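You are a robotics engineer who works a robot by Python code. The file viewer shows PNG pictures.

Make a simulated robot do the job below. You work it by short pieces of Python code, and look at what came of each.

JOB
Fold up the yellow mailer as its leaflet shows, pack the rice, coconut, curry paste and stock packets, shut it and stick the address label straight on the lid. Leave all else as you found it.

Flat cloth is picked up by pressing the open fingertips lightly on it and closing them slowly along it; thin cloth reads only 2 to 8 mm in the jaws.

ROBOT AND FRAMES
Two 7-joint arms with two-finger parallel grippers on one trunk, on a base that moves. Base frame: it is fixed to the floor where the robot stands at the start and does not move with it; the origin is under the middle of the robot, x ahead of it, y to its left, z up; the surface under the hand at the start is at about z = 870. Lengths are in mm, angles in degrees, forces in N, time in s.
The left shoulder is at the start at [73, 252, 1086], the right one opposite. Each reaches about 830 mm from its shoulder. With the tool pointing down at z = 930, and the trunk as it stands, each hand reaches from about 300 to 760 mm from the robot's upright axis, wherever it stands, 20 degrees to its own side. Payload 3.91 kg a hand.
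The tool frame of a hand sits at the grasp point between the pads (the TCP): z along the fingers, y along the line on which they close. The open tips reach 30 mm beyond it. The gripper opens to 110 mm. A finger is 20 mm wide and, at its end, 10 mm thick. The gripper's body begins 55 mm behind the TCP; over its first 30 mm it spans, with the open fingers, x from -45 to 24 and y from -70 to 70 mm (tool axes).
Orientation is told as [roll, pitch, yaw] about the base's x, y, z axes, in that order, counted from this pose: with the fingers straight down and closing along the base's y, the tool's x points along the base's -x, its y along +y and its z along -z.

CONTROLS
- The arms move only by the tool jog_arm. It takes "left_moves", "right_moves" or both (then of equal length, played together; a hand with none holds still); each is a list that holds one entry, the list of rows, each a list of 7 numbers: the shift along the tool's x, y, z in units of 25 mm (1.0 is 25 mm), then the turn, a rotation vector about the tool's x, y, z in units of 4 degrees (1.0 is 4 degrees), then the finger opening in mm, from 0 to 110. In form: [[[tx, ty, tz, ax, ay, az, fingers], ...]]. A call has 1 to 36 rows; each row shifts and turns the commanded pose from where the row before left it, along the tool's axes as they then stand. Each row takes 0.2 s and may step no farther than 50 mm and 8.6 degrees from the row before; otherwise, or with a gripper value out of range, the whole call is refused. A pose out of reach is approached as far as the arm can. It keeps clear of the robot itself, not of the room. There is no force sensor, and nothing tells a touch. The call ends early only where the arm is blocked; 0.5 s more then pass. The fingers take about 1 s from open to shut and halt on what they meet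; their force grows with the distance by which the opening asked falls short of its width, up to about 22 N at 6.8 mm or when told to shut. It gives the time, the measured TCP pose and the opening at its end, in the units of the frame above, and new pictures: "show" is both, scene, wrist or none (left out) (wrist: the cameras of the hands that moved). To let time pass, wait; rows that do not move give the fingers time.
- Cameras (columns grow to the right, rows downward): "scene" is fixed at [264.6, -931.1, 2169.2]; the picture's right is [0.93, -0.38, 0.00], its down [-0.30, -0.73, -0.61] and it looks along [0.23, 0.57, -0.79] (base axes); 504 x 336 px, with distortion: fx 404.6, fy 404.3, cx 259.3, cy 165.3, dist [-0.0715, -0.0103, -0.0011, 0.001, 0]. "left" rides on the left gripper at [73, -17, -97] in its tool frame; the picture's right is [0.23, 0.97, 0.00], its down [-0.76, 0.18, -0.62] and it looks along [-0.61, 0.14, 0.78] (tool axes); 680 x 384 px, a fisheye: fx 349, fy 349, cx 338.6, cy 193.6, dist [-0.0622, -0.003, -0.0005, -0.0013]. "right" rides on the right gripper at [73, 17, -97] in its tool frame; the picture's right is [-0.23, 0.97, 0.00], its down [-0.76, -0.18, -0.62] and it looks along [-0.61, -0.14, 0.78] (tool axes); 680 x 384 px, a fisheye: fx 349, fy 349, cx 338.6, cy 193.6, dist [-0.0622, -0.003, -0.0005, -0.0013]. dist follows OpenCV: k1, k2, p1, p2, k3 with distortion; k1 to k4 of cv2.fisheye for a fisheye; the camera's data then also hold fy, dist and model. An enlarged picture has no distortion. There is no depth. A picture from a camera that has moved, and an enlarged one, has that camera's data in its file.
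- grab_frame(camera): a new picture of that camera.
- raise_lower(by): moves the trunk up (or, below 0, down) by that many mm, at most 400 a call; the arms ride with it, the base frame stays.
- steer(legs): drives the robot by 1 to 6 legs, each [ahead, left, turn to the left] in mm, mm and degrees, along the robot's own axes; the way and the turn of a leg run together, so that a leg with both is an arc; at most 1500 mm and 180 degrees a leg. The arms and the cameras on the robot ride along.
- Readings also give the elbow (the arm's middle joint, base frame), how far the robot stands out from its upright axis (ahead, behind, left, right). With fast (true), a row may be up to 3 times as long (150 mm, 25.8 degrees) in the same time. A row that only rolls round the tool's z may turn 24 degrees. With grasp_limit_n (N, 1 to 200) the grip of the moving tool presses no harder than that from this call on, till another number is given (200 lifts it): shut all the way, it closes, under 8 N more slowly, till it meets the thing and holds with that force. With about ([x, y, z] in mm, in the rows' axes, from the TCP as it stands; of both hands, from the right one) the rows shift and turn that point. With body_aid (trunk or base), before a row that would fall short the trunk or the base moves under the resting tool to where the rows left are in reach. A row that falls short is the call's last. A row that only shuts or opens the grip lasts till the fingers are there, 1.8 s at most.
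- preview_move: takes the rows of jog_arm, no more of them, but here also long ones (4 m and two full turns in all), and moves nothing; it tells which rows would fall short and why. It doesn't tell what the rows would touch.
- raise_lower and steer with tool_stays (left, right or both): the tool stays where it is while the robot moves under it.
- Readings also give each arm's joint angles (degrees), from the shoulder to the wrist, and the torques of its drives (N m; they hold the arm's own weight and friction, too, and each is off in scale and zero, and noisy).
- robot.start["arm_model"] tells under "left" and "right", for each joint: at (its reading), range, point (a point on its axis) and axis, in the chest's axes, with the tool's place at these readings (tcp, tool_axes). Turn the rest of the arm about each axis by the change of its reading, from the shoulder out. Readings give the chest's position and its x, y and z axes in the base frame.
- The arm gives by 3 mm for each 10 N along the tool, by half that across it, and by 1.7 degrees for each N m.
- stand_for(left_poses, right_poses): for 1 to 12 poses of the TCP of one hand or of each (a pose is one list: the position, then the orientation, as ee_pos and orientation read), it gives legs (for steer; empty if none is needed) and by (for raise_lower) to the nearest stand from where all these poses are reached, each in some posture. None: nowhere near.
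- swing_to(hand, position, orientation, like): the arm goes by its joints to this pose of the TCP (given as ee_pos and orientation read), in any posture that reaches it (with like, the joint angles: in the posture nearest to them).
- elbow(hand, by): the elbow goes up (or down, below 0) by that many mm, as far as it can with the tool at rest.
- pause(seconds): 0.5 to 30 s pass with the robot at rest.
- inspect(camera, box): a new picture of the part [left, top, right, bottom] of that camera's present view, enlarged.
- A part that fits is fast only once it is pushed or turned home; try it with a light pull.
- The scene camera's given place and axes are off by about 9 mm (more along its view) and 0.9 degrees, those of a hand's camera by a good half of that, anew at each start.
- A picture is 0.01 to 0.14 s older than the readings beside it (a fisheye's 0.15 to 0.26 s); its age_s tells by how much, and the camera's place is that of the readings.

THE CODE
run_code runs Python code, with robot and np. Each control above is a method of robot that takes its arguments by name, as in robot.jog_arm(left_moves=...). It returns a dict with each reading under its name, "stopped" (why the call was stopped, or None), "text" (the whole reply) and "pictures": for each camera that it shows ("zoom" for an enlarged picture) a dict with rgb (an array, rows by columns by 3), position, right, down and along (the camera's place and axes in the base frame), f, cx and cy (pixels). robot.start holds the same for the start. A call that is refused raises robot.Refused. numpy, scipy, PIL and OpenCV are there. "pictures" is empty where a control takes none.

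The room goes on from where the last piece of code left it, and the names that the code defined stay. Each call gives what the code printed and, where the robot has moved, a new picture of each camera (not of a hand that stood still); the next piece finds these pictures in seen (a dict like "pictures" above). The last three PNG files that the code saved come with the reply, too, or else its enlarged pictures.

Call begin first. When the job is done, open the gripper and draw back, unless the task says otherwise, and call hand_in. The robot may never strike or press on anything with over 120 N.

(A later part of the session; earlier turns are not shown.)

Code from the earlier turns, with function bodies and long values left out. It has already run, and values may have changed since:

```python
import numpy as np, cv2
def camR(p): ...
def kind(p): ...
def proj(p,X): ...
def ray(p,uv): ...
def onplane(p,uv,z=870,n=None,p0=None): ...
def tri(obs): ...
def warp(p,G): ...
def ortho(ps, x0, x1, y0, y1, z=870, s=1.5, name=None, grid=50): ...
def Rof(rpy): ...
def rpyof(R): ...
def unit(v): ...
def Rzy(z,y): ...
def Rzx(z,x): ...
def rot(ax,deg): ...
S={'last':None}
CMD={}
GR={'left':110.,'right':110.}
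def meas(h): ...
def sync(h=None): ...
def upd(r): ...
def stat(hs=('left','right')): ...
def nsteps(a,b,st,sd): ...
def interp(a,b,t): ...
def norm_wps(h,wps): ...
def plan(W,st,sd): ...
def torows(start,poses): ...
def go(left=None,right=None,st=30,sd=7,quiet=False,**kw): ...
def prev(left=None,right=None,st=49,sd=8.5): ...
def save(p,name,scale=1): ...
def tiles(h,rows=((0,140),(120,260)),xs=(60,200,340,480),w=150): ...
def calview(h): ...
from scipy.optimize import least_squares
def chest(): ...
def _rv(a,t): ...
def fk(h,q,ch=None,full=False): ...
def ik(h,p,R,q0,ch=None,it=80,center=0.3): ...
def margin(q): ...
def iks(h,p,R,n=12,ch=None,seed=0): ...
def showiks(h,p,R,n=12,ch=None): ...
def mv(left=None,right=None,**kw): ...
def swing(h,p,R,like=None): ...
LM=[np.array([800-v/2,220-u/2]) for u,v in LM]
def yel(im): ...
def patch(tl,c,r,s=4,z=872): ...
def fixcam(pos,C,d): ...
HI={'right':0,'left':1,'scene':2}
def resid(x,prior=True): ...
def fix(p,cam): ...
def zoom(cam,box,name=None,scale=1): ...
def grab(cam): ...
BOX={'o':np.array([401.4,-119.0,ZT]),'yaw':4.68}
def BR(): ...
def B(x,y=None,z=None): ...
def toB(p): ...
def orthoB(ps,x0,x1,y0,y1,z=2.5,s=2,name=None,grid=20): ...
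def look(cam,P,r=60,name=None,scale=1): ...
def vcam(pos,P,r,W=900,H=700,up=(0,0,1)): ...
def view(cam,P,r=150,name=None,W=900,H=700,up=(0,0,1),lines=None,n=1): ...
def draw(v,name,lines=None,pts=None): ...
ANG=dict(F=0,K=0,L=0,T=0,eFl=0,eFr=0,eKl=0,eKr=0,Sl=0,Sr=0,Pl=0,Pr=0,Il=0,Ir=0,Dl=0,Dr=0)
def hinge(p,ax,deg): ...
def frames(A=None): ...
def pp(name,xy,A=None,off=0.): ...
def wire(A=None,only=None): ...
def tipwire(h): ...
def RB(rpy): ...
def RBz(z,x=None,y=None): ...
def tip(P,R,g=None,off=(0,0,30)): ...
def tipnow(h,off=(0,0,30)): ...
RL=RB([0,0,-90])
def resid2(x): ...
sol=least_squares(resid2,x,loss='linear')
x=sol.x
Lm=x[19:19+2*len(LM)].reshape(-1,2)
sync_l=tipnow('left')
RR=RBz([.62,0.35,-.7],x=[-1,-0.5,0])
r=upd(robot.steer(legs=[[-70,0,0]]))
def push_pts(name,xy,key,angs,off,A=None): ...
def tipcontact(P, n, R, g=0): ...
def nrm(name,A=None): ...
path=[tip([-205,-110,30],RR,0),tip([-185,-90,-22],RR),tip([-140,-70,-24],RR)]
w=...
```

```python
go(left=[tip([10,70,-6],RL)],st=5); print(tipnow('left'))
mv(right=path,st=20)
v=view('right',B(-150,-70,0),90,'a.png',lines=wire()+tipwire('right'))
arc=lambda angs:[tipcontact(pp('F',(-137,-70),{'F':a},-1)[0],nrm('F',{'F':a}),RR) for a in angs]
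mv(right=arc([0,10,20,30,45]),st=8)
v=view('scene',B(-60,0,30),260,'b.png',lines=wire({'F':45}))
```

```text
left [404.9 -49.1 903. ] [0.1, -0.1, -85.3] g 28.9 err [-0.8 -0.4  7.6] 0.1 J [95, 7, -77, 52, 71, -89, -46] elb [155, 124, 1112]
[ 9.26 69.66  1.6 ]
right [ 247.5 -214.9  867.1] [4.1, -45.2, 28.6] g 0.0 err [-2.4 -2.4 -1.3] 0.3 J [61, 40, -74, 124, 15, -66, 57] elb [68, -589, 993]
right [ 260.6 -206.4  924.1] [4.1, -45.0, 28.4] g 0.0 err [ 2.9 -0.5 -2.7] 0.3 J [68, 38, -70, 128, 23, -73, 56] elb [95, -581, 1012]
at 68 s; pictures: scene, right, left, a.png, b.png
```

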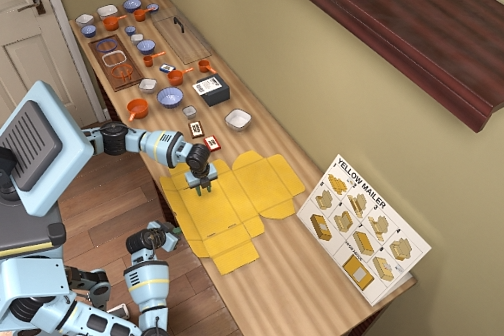

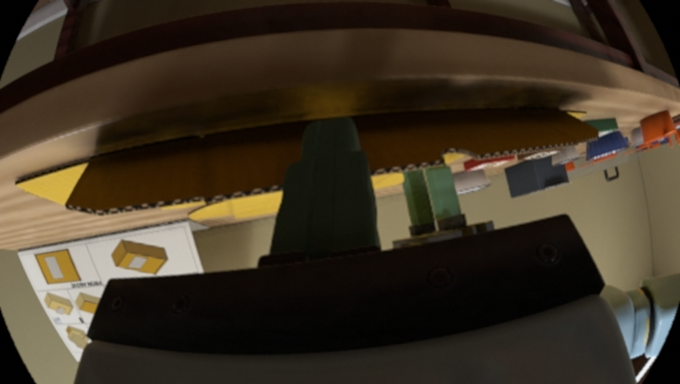

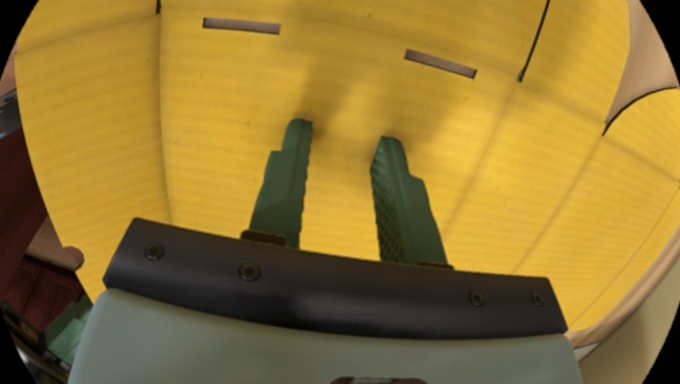

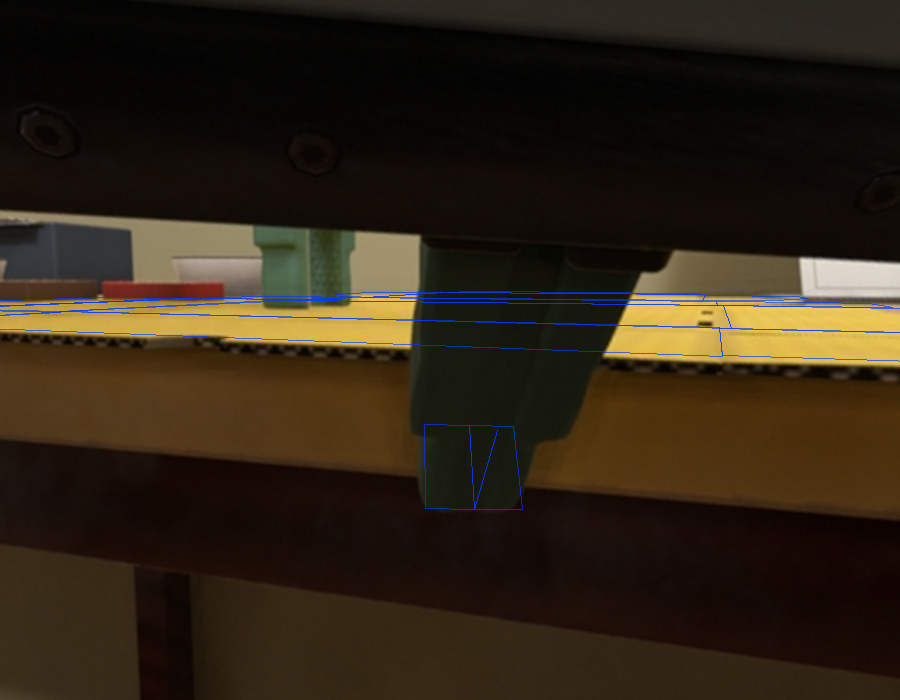

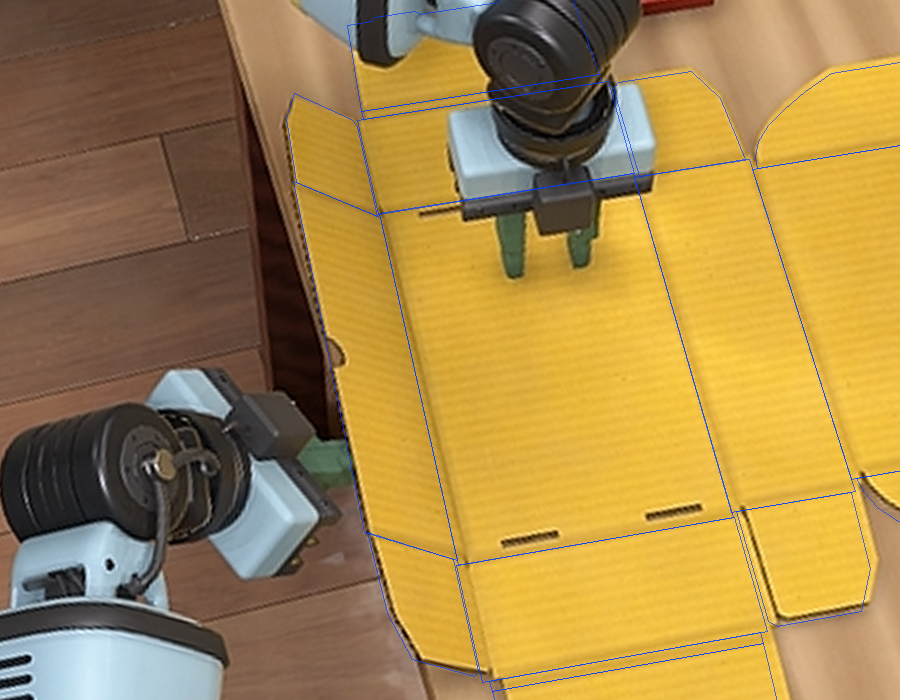

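```python
mv(right=arc([35,25])+[tip([-190,-90,20],RR)],st=10)
mv(left=[tip([10,70,30],RL),tip([20,10,30],RL,70)])
v=view('scene',B(0,0,30),320,'a.png',lines=wire({'F':25}),n=2,W=1100,H=850)
v2=view('left',B(-40,60,10),130,'b.png',lines=wire({'F':25}))
```

```text
right [ 203.3 -236.4  912.2] [4.0, -45.2, 28.6] g 0.0 err [ 1.6  0.1 -0.2] 0.3 J [61, 46, -72, 138, 16, -73, 60] elb [59, -617, 1008]
left [ 421.4 -108.5  929.3] [-0.1, -0.1, -85.4] g 70.4 err [ 0.9 -0.8 -2.1] 0.2 J [99, -6, -77, 37, 72, -89, -49] elb [157, 50, 1137]
at 73 s; pictures: scene, right, left, a.png, b.png
```

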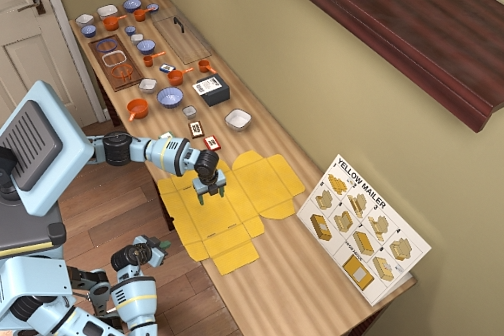

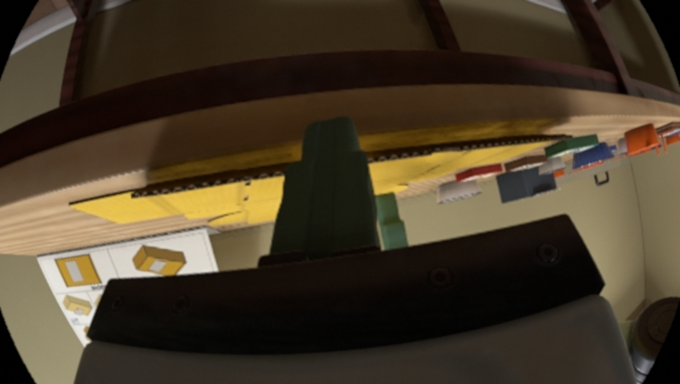

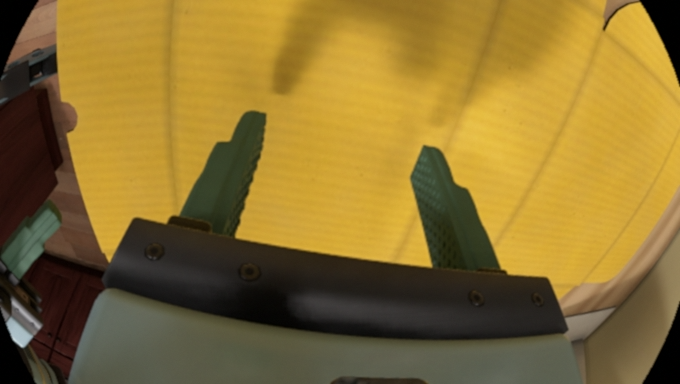

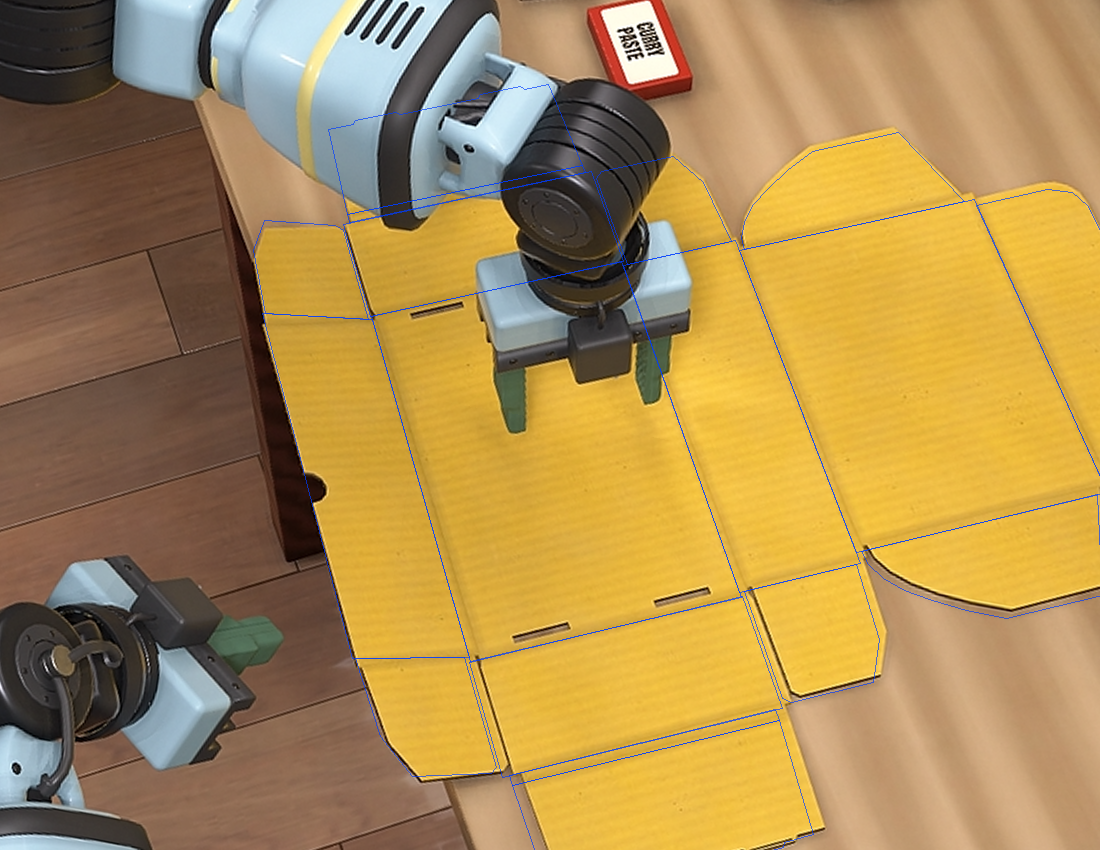

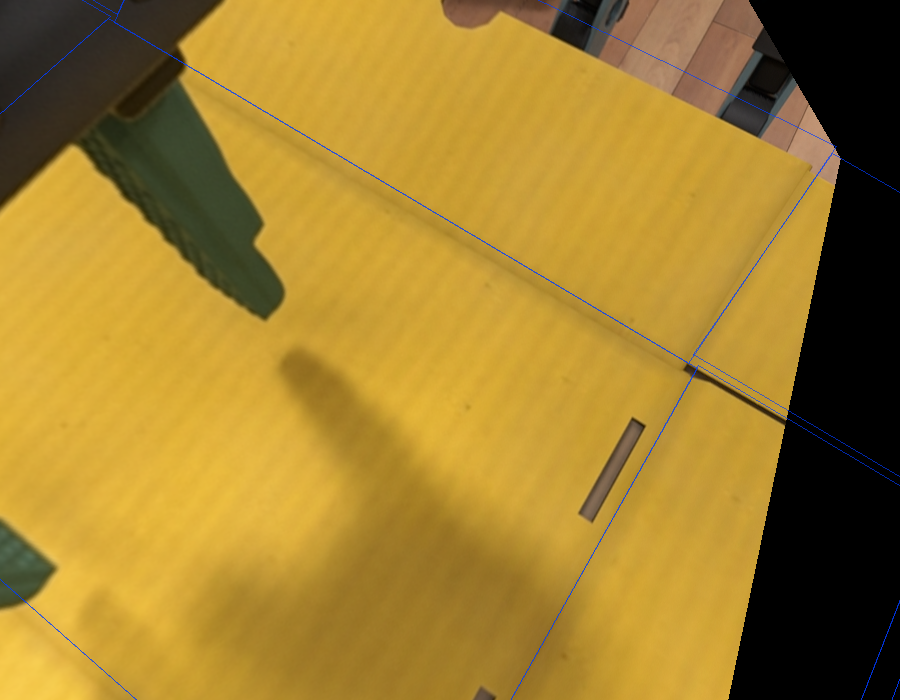

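```python
lib5 = r'''
def fit(obs,keys=(),pose=True,apply=True):
    # obs: (view,uv,panel,xy[,off])
    o0=BOX['o'].copy(); y0=BOX['yaw']
    def res(x):
        if pose: BOX['o']=o0+[x[0],x[1],0]; BOX['yaw']=y0+x[2]
        A=dict(zip(keys,x[3:])); out=[]
        for ob in obs:
            v,uv,pn,xy=ob[:4]; off=ob[4] if len(ob)>4 else 0.
            P=B(pp(pn,xy,A,off)[0]); d=np.linalg.norm(P-v['position'])
            out+=list((proj(v,P)-uv)*d/v['f']*(0.5 if d>900 else 1))
        return np.r_[out,x[:3]*0.01]
    s=least_squares(res,np.r_[0,0,0,[ANG[k] for k in keys]]); r=res(s.x)
    print('pose',BOX['o'],round(BOX['yaw'],2),'d',s.x[:3],{k:round(float(a),1) for k,a in zip(keys,s.x[3:])},'res',np.round(np.hypot(r[:-3:2],r[1:-3:2]),1))
    if apply: ANG.update({k:float(a) for k,a in zip(keys,s.x[3:])})
    else: BOX['o']=o0; BOX['yaw']=y0
SL={'fl':(-41.9,116.8),'kl':(41.9,116.8),'fr':(-41.9,-116.8),'kr':(41.9,-116.8)}
'''
open('lib5.py','w').write(lib5); exec(lib5)
fit([(v,(541,633),'base',SL['fr'],1),(v,(682,597),'base',SL['kr'],1),(v,(437,310),'base',SL['fl'],1),(v2,(612,470),'base',SL['fl'],1),(v2,(811,166),'F',(-152,120.5),1),(v2,(499,12),'F',(-152,10.5),1),(v,(895,129),'Dl',(279,176),1),(v,(1012,608),'Dr',(221,-176),1)],keys=['F'])
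draw(v,'a.png',wire())
```

```text
pose [ 405.47 -118.42  871.4 ] 5.42 d [4.06 0.91 0.74] {'F': 15.1} res [0.3 0.5 0.4 1.  0.4 0.6 1.5 1.1]
at 73 s; pictures: a.png
```

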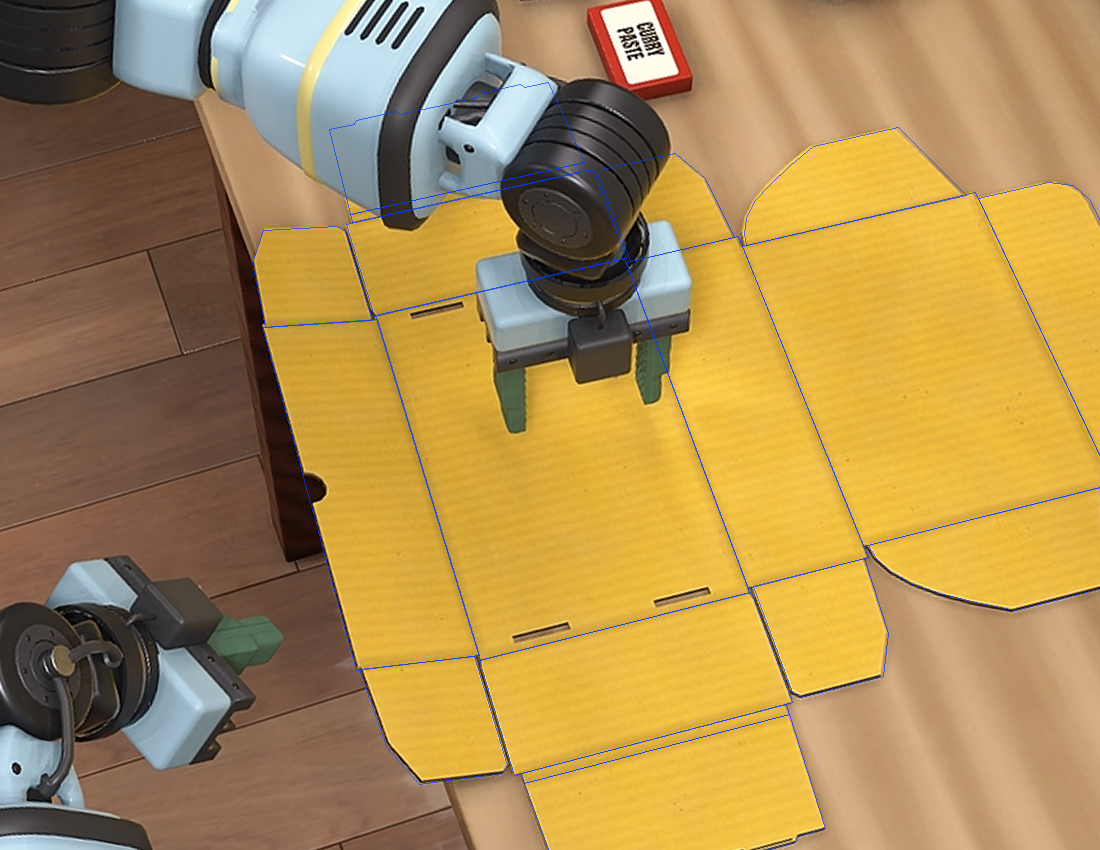

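```python
RL=RB([0,0,-90]); RR=RBz([.62,0.35,-.7],x=[-1,-0.5,0])
arc=lambda angs:[tipcontact(pp('F',(-135,-28),{'F':a},-1)[0],nrm('F',{'F':a}),RR) for a in angs]
mv(left=[tip([25,0,12],RL,60)]); go(left=[tip([25,0,-9],RL)],st=5); print(tipnow('left'))
mv(right=[tip([-190,-50,0],RR),tip([-175,-40,-12],RR)]+arc([0]),st=15)
mv(right=arc(list(range(10,121,10))+[123]),st=12)
upd(robot.pause(seconds=1.5))
v=view('scene',B(0,0,30),250,'a.png',lines=wire({'F':123}))
mv(right=arc([110,100,90,80,70]),st=10)
v2=view('scene',B(0,0,30),250,'b.png',lines=wire({'F':90}))
```

```text
left [ 433.6 -117.6  911.9] [0.0, -0.3, -84.6] g 60.2 err [ 3.2 -1.5 -1.5] 0.3 J [100, -15, -77, 18, 72, -85, -57] elb [146, -1, 1139]
left [ 431.3 -117.   902. ] [0.1, -0.4, -84.5] g 59.9 err [ 0.9 -0.9  9.6] 0.4 J [100, -18, -80, 10, 76, -82, -61] elb [143, -18, 1140]
[25.9  -1.23  0.6 ]
right [ 251.9 -178.1  884.2] [4.1, -45.3, 29.0] g 0.0 err [-0.2 -0.1 -0.9] 0.1 J [64, 33, -74, 122, 16, -70, 57] elb [92, -555, 984]
right [ 328.8 -157.1  935.6] [4.2, -45.1, 29.0] g 0.0 err [-1.4  0.6  0.5] 0.2 J [74, 28, -69, 111, 29, -69, 50] elb [132, -527, 1015]
right [ 281.9 -161.1  937.3] [4.1, -45.3, 29.1] g 0.0 err [ 1.7  1.8 -1.3] 0.1 J [70, 30, -70, 121, 25, -75, 54] elb [120, -536, 1006]
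at 84 s; pictures: scene, right, left, a.png, b.png
```

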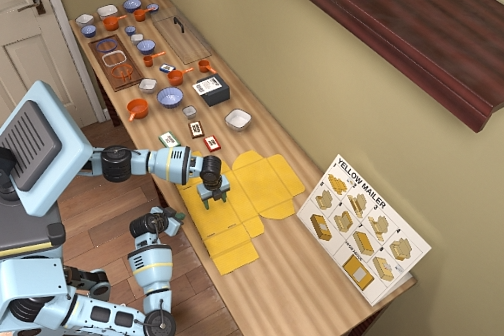

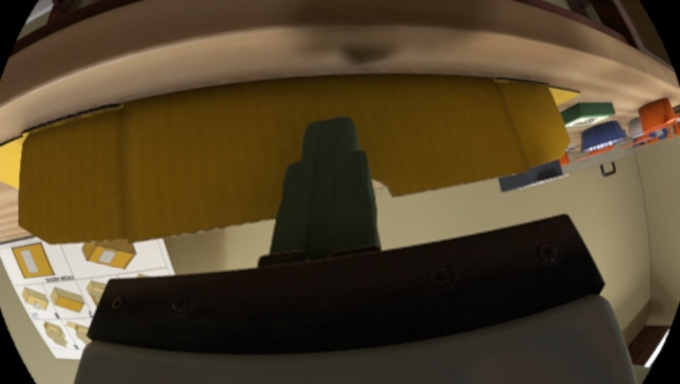

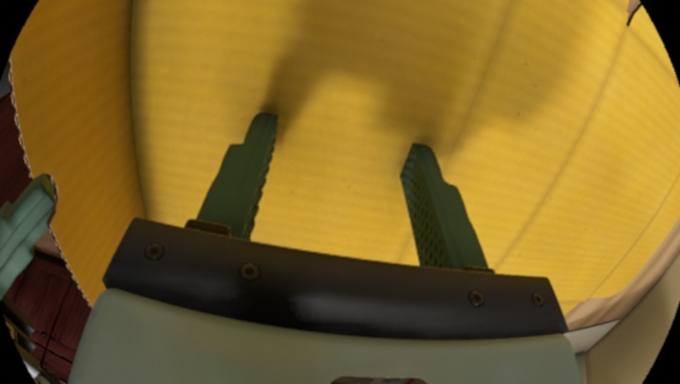

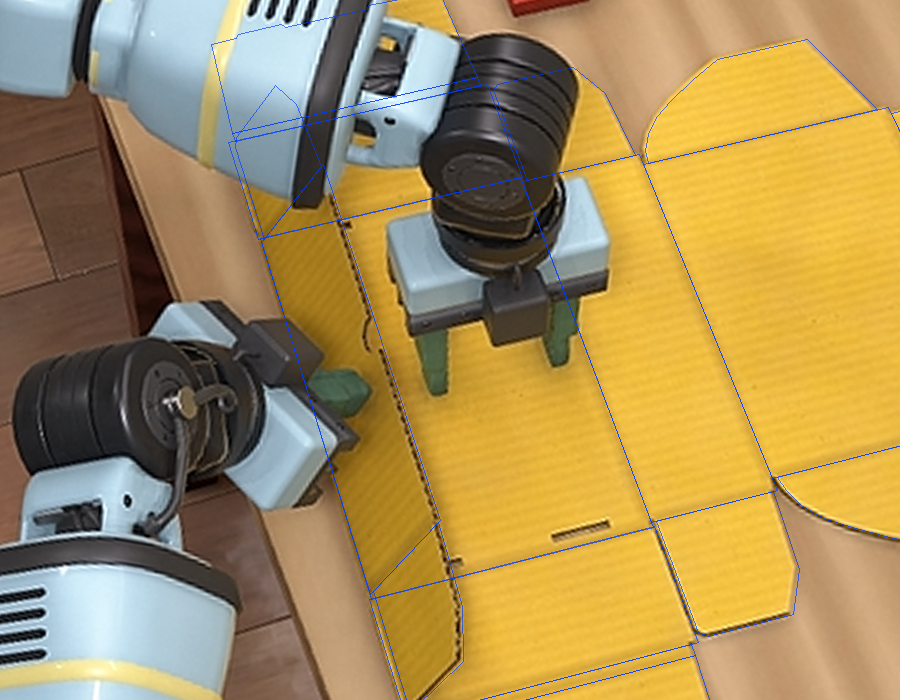

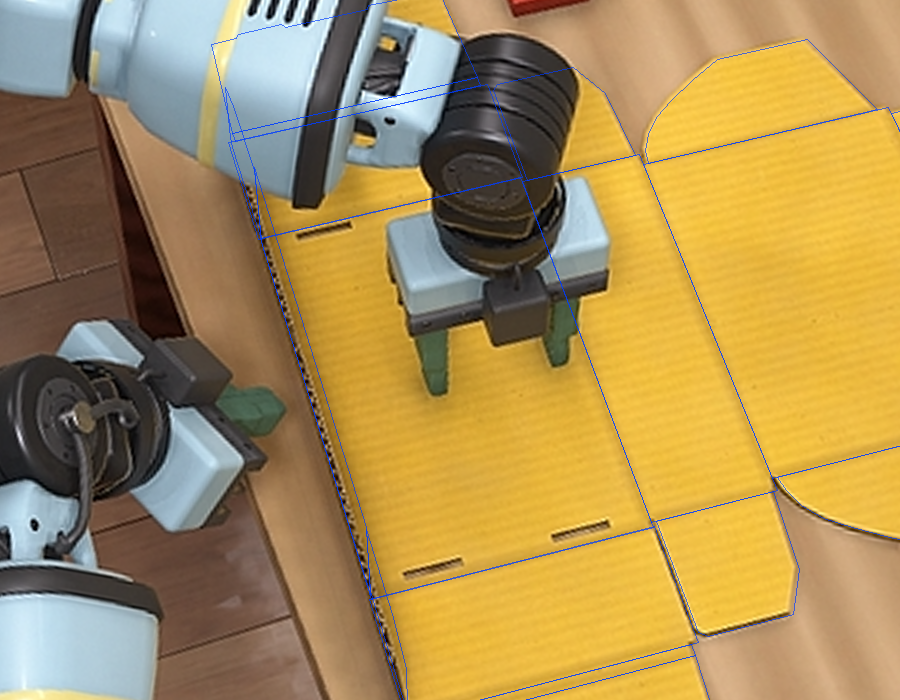

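```python
ANG['F']=87
mv(left=[tip([25,0,110],RL),tip([-100,200,150],RL,0)])
mv(right=[tip([-150,-70,130],RR),tip([-200,-100,150],RB([0,0,20]),110)])
r=upd(robot.steer(legs=[[210,0,0]])); sync(); print(r['robot x, y, heading'],r['chest position']); stat(); print(tipnow('left'),tipnow('right'))
v=view('scene',B(60,0,30),330,'a.png',lines=wire(),n=2,W=1100,H=850)
for yaw in (-90,0,90):
    w=tip([250,188,1],RB([0,0,yaw])); print(yaw); showiks('left',w[0],w[1])
```

```text
STOPPED None

left [ 431.4 -117.5  902.1] [0.2, -0.2, -84.8] g 60.0 err [ 144.4 -188.7 -149.3] 0.4 J [100, -18, -80, 11, 75, -82, -61] elb [143, -14, 1140]
right [ 217.9 -234.5 1050.8] [-0.1, -0.2, 25.3] g 109.9 err [ 2.1  2.4 -0.6] 0.3 J [102, 30, -72, 115, 89, -105, 63] elb [178, -532, 1163]
[-179.8, -165.4, 4.1] [-144.0, -161.0, 1201.0]
left [ 454.9 -116.7  903.2] [-0.1, -0.1, -84.6] g 61.3 err [0. 0. 0.] 0.0 J [100, -18, -83, 10, 79, -82, -60] elb [167, -18, 1140]
right [ 243.2 -233.3 1051.5] [-0.1, -0.3, 25.3] g 109.9 err [0. 0. 0.] 0.0 J [102, 30, -72, 115, 89, -105, 63] elb [204, -529, 1160]
[49.31 -3.01  1.8 ] [-172.23  -99.03  150.1 ]
-90
0
90
at 89 s; pictures: scene, right, left, a.png
```

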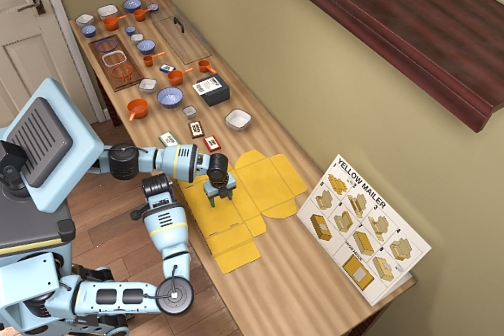

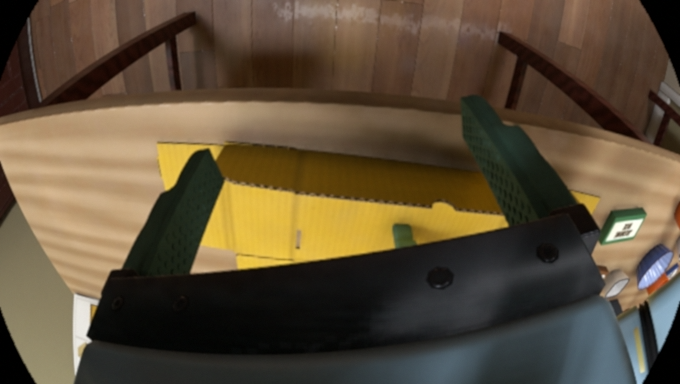

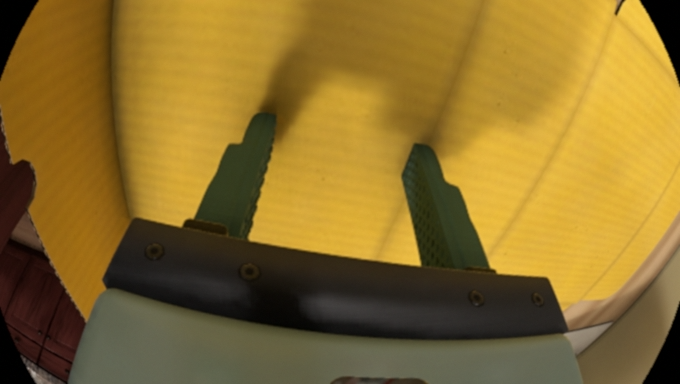

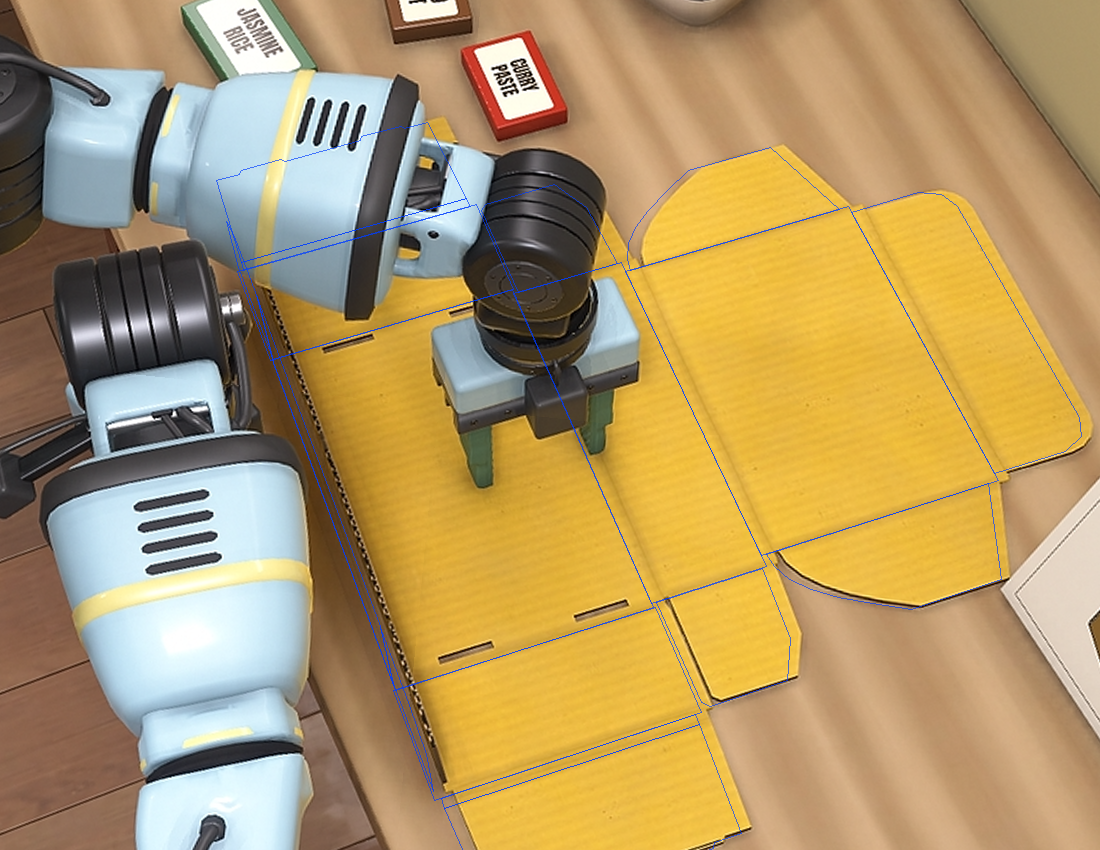

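```python
print(S['last']['stopped'],'|',S['last']['text'][:300])
class Fail(Exception): pass
_go=go
def go(left=None,right=None,st=30,sd=7,quiet=False,**kw):
    W={h:w for h,w in (('left',left),('right',right)) if w is not None}
    P=plan(W,st,sd); n=len(next(iter(P.values())))
    for i in range(0,n,36):
        a={h+'_moves':[torows(CMD[h],P[h][i:i+36])] for h in P}
        r=upd(robot.jog_arm(**a,**kw))
        for h in P:
            q=P[h][i:i+36][-1]; CMD[h]=q[:2]; GR[h]=q[2]
        if r['stopped'] or 'short' in r['text']:
            print('STOPPED',r['stopped']); print([l for l in r['text'].split('\n') if 'short' in l or 'block' in l]); stat(list(P))
            for h in P: sync(h); GR[h]=r[h+'_gripper_width']
            raise Fail('move ended early')
    if not quiet: stat(list(P))
    return True
def mv(left=None,right=None,**kw):
    t=prev(left,right)
    if 'every row' not in t: raise Fail('NOT MOVED: '+t)
    return go(left,right,**kw)
def swing(h,p,R,like=None,g=None):
    o=rpyof(R) if np.ndim(R)==2 else R
    kw={} if like is None else {'like':[float(v) for v in like]}
    r=upd(robot.swing_to(hand=h,position=[float(v) for v in p],orientation=[float(v) for v in o],**kw))
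    CMD[h]=(np.array(p,float),Rof(o)); stat([h])
    if r['stopped']: sync(h); raise Fail(r['stopped'])
def steer(legs,**kw):
    r=upd(robot.steer(legs=legs,**kw)); sync(); print('base',r['robot x, y, heading'],'chest',r['chest position'],'tips',tipnow('left'),tipnow('right'))
    if r['stopped']: raise Fail(r['stopped'])
GR['left']=60
print(prev(left=[tip([47,-1,12],RL),tip([30,20,40],RL),tip([10,40,110],RL)]))
```

```text
stopped in leg 1: the robot was blocked; the commanded pose is now the measured one | clock: 88.6
left_ee_pos: [454.9, -116.7, 903.2]
left_orientation: [-0.1, -0.1, -84.6]
left_gripper_width: 61.3
left_joint angles: [100.2, -18.1, -83.4, 10.5, 78.6, -82.1, -60.2]
left_joint torques: [20.38, -1.37, 2.35, 0.87, -0.17, -0.13, -0.1]
left_elbow: [167.3, -17.6, 1139.9]
right_ee_pos: [243.2
every row is in reach
at 89 s; pictures: scene
```

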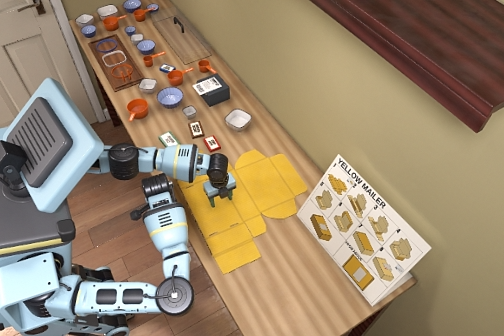

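```python
go(left=[tip([47,-1,12],RL)],st=4)
go(left=[tip([30,20,40],RL),tip([10,40,110],RL)],st=15)
mv(left=[tip([-100,200,150],RL,0)])
v=view('scene',B(60,0,30),330,'a.png',lines=wire(),n=2,W=1100,H=850)
```

```text
left [ 452.  -114.6  912.6] [0.0, 0.0, -84.7] g 60.2 err [-0.4  0.4 -0.8] 0.1 J [100, -11, -82, 25, 77, -85, -53] elb [177, 24, 1136]
left [ 410.3  -78.1 1010. ] [-0.1, -0.1, -84.7] g 60.2 err [-1.4 -0.4 -1.4] 0.2 J [106, 8, -79, 61, 81, -96, -36] elb [187, 130, 1174]
left [ 286.1   72.1 1050.7] [0.0, 0.0, -84.7] g 0.0 err [-0.9  0.9 -0.7] 0.1 J [105, 42, -75, 106, 89, -102, -26] elb [102, 310, 1176]
at 94 s; pictures: scene, left, a.png
```

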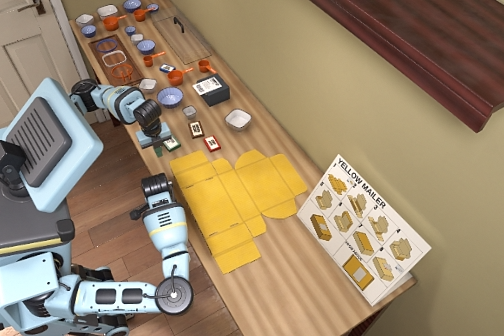

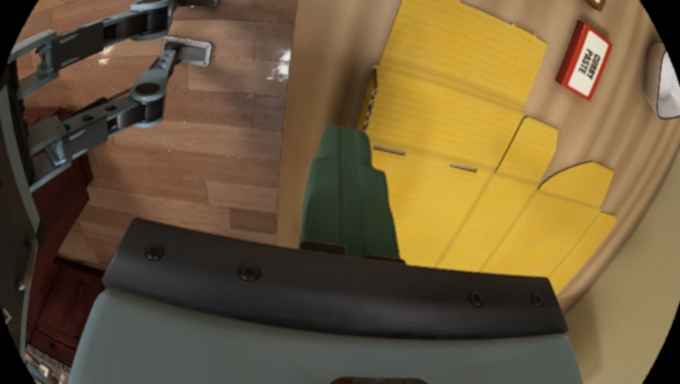

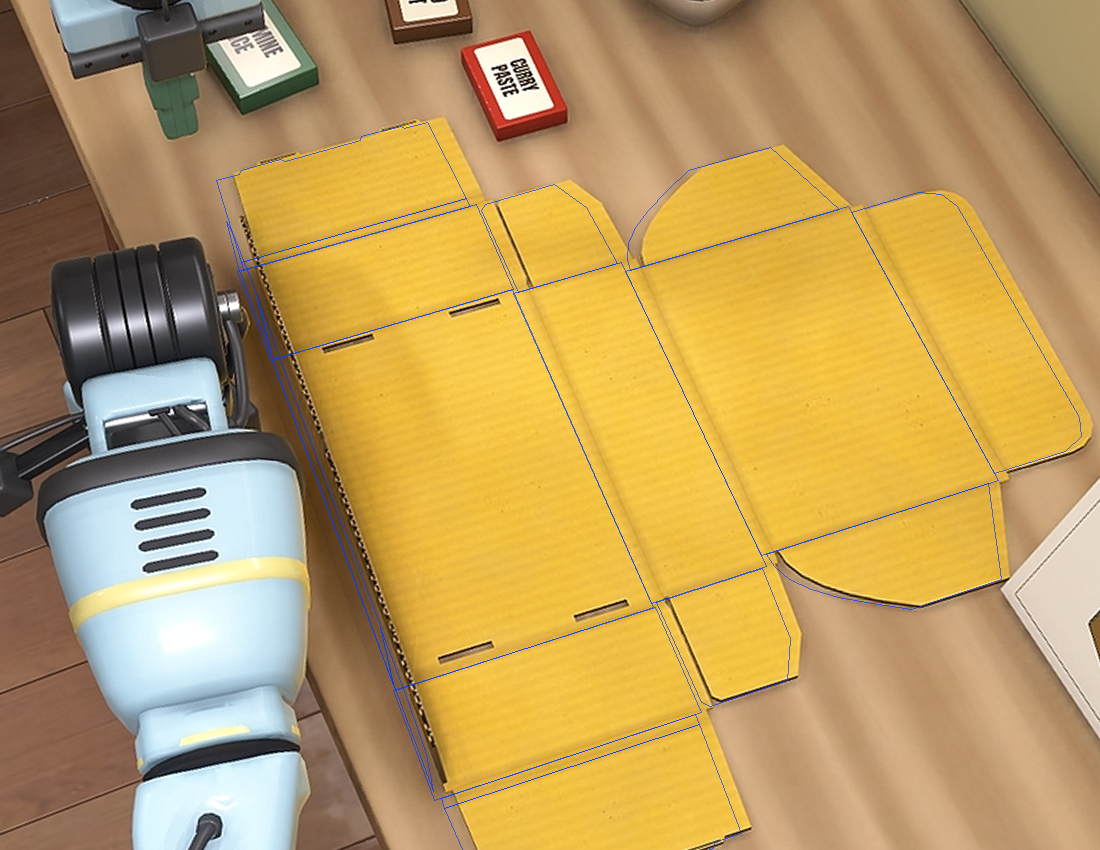

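```python
fit([(v,(466,653),'base',SL['fr'],1),(v,(601,610),'base',SL['kr'],1),(v,(348,343),'base',SL['fl'],1),(v,(475,307),'base',SL['kl'],1),(v,(784,145),'Dl',(279,176),1),(v,(922,605),'Dr',(221,-176),1)])
steer([[200,0,0]])
for yaw in (-90,0,90):
    w=tip([250,188,1],RB([0,0,yaw])); print(yaw); showiks('left',w[0],w[1])
RL=RB([0,0,-90])
mv(left=[tip([200,170,130],RL,0)])
vl=view('left',B(200,260,0),190,'a.png',lines=wire(),up=BR()@[1,0,0],n=2)
vr=view('right',B(0,-60,0),170,'b.png',lines=wire(),up=BR()@[1,0,0])
```

```text
pose [ 414.19 -115.88  871.4 ] 4.88 d [ 8.72  2.54 -0.54] {} res [0.3 0.3 0.3 0.3 0.8 0.3]
base [31.7, -148.3, 4.2] chest [58.3, -146.2, 1199.6] tips [ 92.   196.46 148.9 ] [  21.93 -102.54  150.5 ]
-90
   [103  20 -95  54 -92  80 124] m 35 elb [ 370.  216. 1147.] wr [ 647.   93. 1092.]
   [ 93  19 -72  53  70 -90 -57] m 25 elb [ 362.  211. 1105.] wr [ 647.   93. 1092.]
   [ 86  15 -54  53  53 -97 -61] m 18 elb [ 356.  194. 1072.] wr [ 647.   93. 1092.]
   [  76    2  -19   53   17 -107  -76] m 8 elb [ 348.  134. 1030.] wr [ 647.   93. 1092.]
0
   [ 96  20 -80  54  76 -86  34] m 29 elb [ 365.  214. 1119.] wr [ 647.   93. 1092.]
   [ 103   20  -95   54  -91   80 -145] m 27 elb [ 370.  216. 1149.] wr [ 647.   93. 1092.]
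   [  75   -5   -2   54   -2 -108    5] m 7 elb [ 346.   97. 1025.] wr [ 647.   93. 1092.]
90
   [102  20 -93  54 -93  81 -56] m 34 elb [ 369.  216. 1144.] wr [ 647.   93. 1092.]
   [ 96  20 -79  53  76 -87 124] m 28 elb [ 365.  214. 1118.] wr [ 647.   93. 1092.]
   [ 88  17 -60  54  59 -94 120] m 21 elb [ 359.  201. 1083.] wr [ 647.   93. 1092.]
   [  75   -4   -5   54    2 -108   97] m 7 elb [ 346.  104. 1025.] wr [ 647.   93. 1092.]
left [ 599.4   72.3 1030.3] [0.1, -0.2, -85.1] g 0.0 err [ 0.4  1.8 -1.1] 0.2 J [105, 27, -77, 75, 83, -99, -42] elb [358, 256, 1175]
at 98 s; pictures: scene, right, left, a.png, b.png
```

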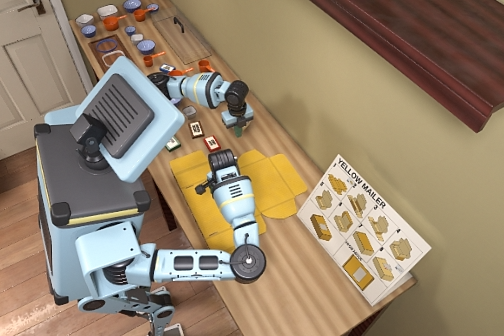

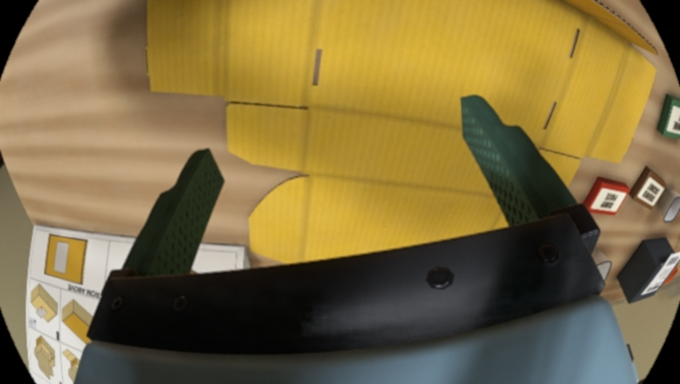

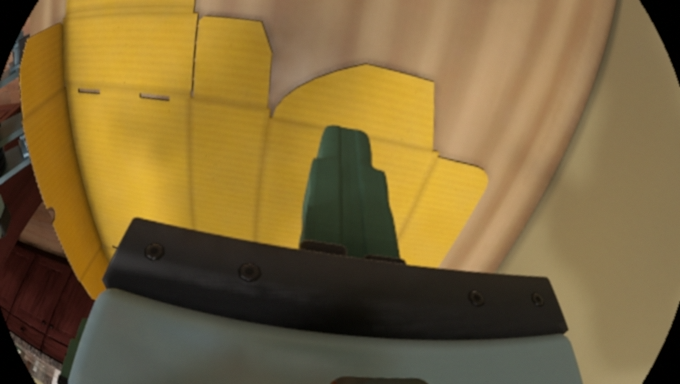

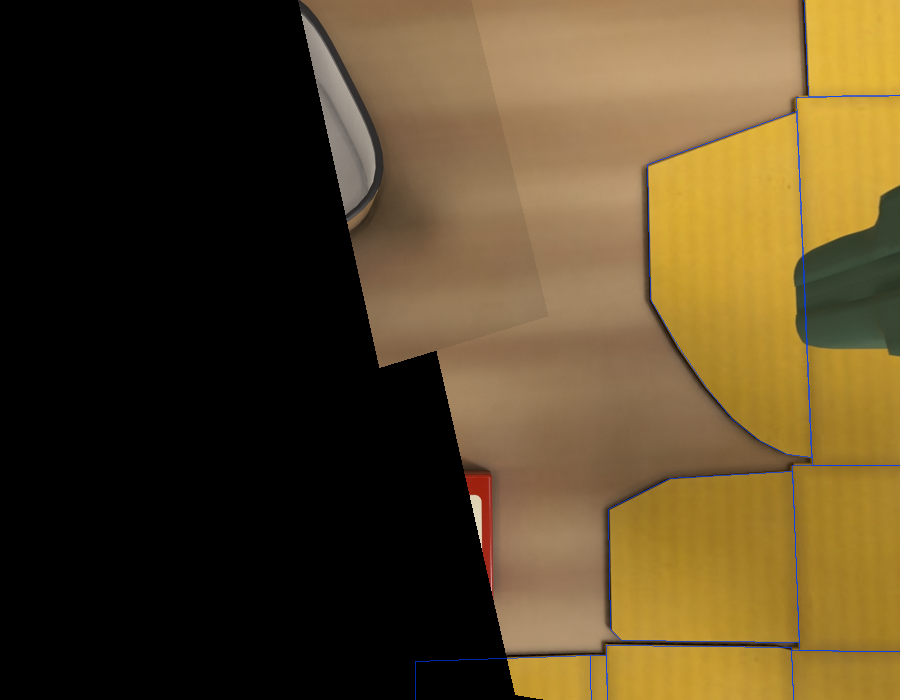

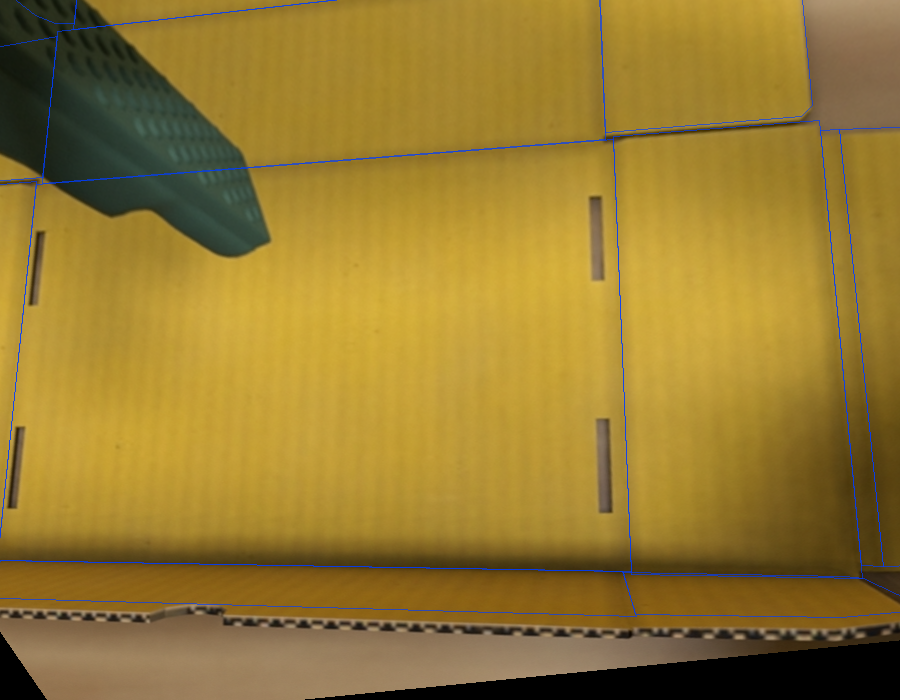

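```python
fit([(vr,(596,238),'base',SL['kr'],1),(vr,(604,466),'base',SL['fr'],1),(vr,(37,268),'base',SL['kl'],1),(vr,(16,468),'base',SL['fl'],1),(vr,(634,634),'F',(-152,-120.5)),(vr,(223,621),'F',(-152,-10.5)),(vl,(649,165),'Dl',(279,176),1),(vl,(651,299),'Dl',(221,176),1)],keys=['F'])
def exact(h,w,n=2,tol=0.7,axes=(1,1,1)):
    go(**{h:[w]},quiet=True,st=15); p0=np.array(w[0],float)
    for i in range(n):
        e=(p0-meas(h)[0])*axes
        if np.linalg.norm(e)<tol: break
        go(**{h:[(CMD[h][0]+0.8*np.clip(e,-4,4),)]},quiet=True)
    print(h,'tip',tipnow(h),'err',meas(h)[0]-p0)
def rel(h,d,g=None): return (CMD[h][0]+BR()@np.array(d,float),None,g)
def press(h,P,R,g,depth=9,z0=2):
    mv(**{h:[tip([P[0],P[1],z0+12],R,g)]},quiet=True,st=20); go(**{h:[tip([P[0],P[1],z0-depth],R)]},st=5,quiet=True); print(h,'press tip',tipnow(h),S['last'][h+'_joint torques'])
RH=RB([0,0,0])
mv(right=[tip([-30,-10,110],RH,110)]); press('right',[-30,-10],RH,110,10)
RL=RBz([0,0.05,-1],x=[0,1,0])
mv(left=[tip([250,193,60],RL,0),tip([250,193,10],RL,0)])
exact('left',tip([250,191,6],RL))
for dz in (-3,-2,-2,-2):
    go(left=[rel('left',[0,0,dz])],quiet=True); print(toB(CMD['left'][0]+RL@[0,0,30]),tipnow('left'),S['last']['left_joint torques'])
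vl=view('left',B(250,178,0),40,'a.png',lines=wire()+tipwire('left'))
```

```text
pose [ 412.75 -115.03  871.4 ] 4.66 d [-1.45  0.84 -0.22] {'F': 84.9} res [0.5 0.2 0.5 0.6 0.7 0.4 0.4 0.7]
right [ 382.7 -129.9 1014. ] [-0.1, 0.1, 4.6] g 109.9 err [-1.  -2.5  2.6] 0.2 J [105, 16, -83, 116, 88, -97, 100] elb [430, -432, 1168]
right press tip [-29.99 -10.46   1.6 ] [10.35, 0.02, 1.45, 0.32, -0.28, 0.4, -0.01]
left [646.7  97.3 912. ] [-0.1, 2.8, -85.0] g 0.0 err [0.3 1.2 0.6] 0.4 J [98, 19, -82, 54, 76, -88, -56] elb [368, 213, 1128]
left tip [249.86 190.17   5.73] err [-0.02 -0.75 -0.26]
[250.66 189.75   1.82] [249.33 189.91   0.33] [20.69, -0.24, 6.33, 0.92, -0.26, 0.03, -0.06]
[250.66 189.75  -0.18] [249.59 189.38   0.23] [20.53, -0.11, 6.33, 1.03, -0.25, -0.04, -0.09]
[250.66 189.75  -2.18] [249.52 189.79  -1.87] [20.52, 0.17, 6.41, 0.93, -0.26, -0.02, -0.07]
[250.66 189.75  -4.18] [249.63 189.74  -1.87] [17.67, 0.66, 5.25, 0.06, -0.44, -0.03, -0.11]
at 107 s; pictures: scene, right, left, a.png
```

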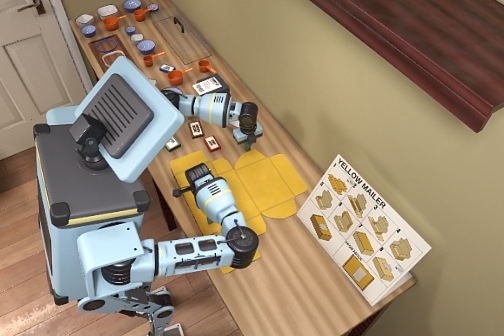

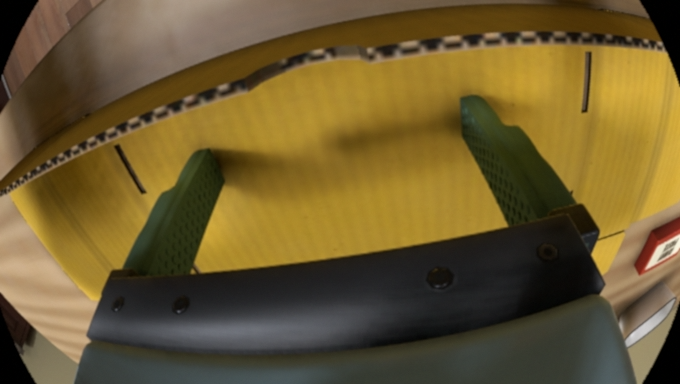

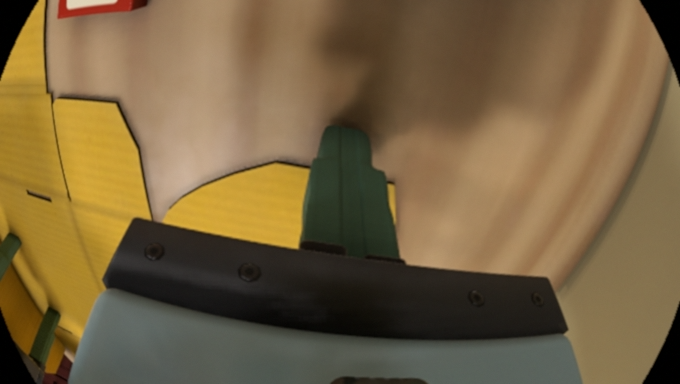

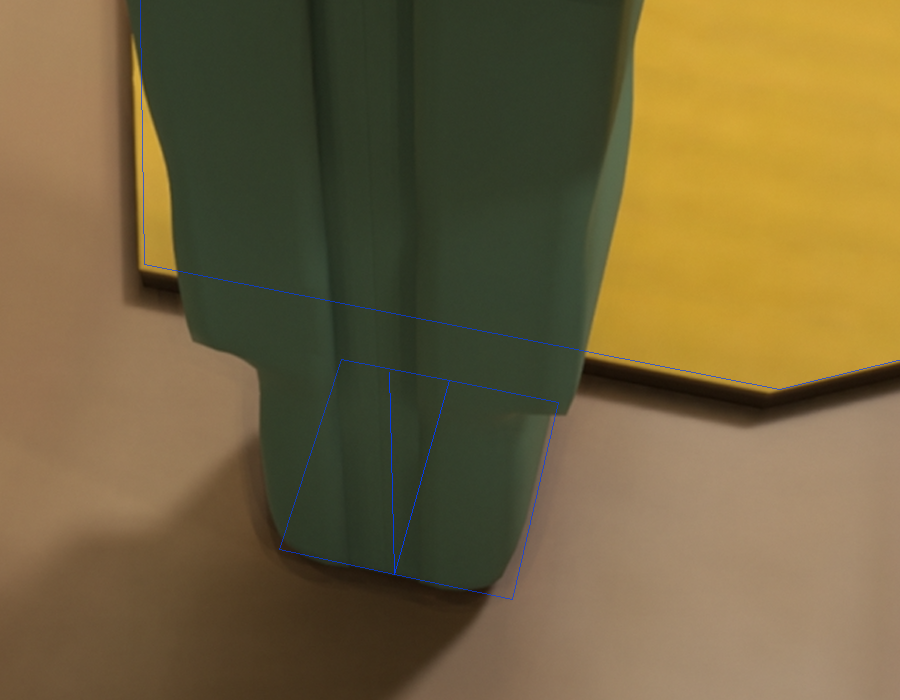

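```python
BOX['o'][2]=870.; TH=3.0
def cmdtip(h): return toB(CMD[h][0]+CMD[h][1]@[0,0,30])
print(cmdtip('left'),tipnow('left'))
go(left=[tip([250.5,189.5,-0.8],RL)],quiet=True)
for y in (187,185,183.5):
    go(left=[tip([250.5,y,-0.8],RL)],quiet=True); print(cmdtip('left'),tipnow('left'),S['last']['left_joint torques'])
for y,z in ((183.5,4),(183,9),(182,15)):
    go(left=[tip([250.5,y,z],RL)],quiet=True,st=3); print(cmdtip('left'),tipnow('left'),S['last']['left_joint torques'])
vl=view('left',B(230,160,0),100,'a.png',lines=wire()+tipwire('left'))
vs=view('scene',B(230,150,0),110,'b.png',lines=wire()+tipwire('left'))
```

```text
[250.66 189.75  -2.78] [249.63 189.74  -0.47]
[250.5 187.   -0.8] [249.91 188.46   1.04] [20.12, -0.74, 6.33, 1.38, 0.01, 0.1, -0.01]
[250.5 185.   -0.8] [248.32 184.98   2.24] [21.0, -0.72, 6.66, 1.5, -0.05, -0.05, -0.03]
[250.5 183.5  -0.8] [248.36 184.88   2.34] [20.12, -2.32, 6.57, 1.77, 0.3, 0.22, -0.02]
[250.5 183.5   4. ] [249.45 184.14   4.04] [21.3, -1.99, 7.11, 1.95, 0.34, 0.37, -0.02]
[250.5 183.    9. ] [250.97 184.16  10.03] [20.8, 0.48, 6.56, 0.68, -0.14, -0.02, -0.11]
[250.5 182.   15. ] [250.05 181.52  16.23] [21.02, -0.13, 6.54, 0.89, -0.25, -0.1, -0.06]
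at 112 s; pictures: scene, left, a.png, b.png
```

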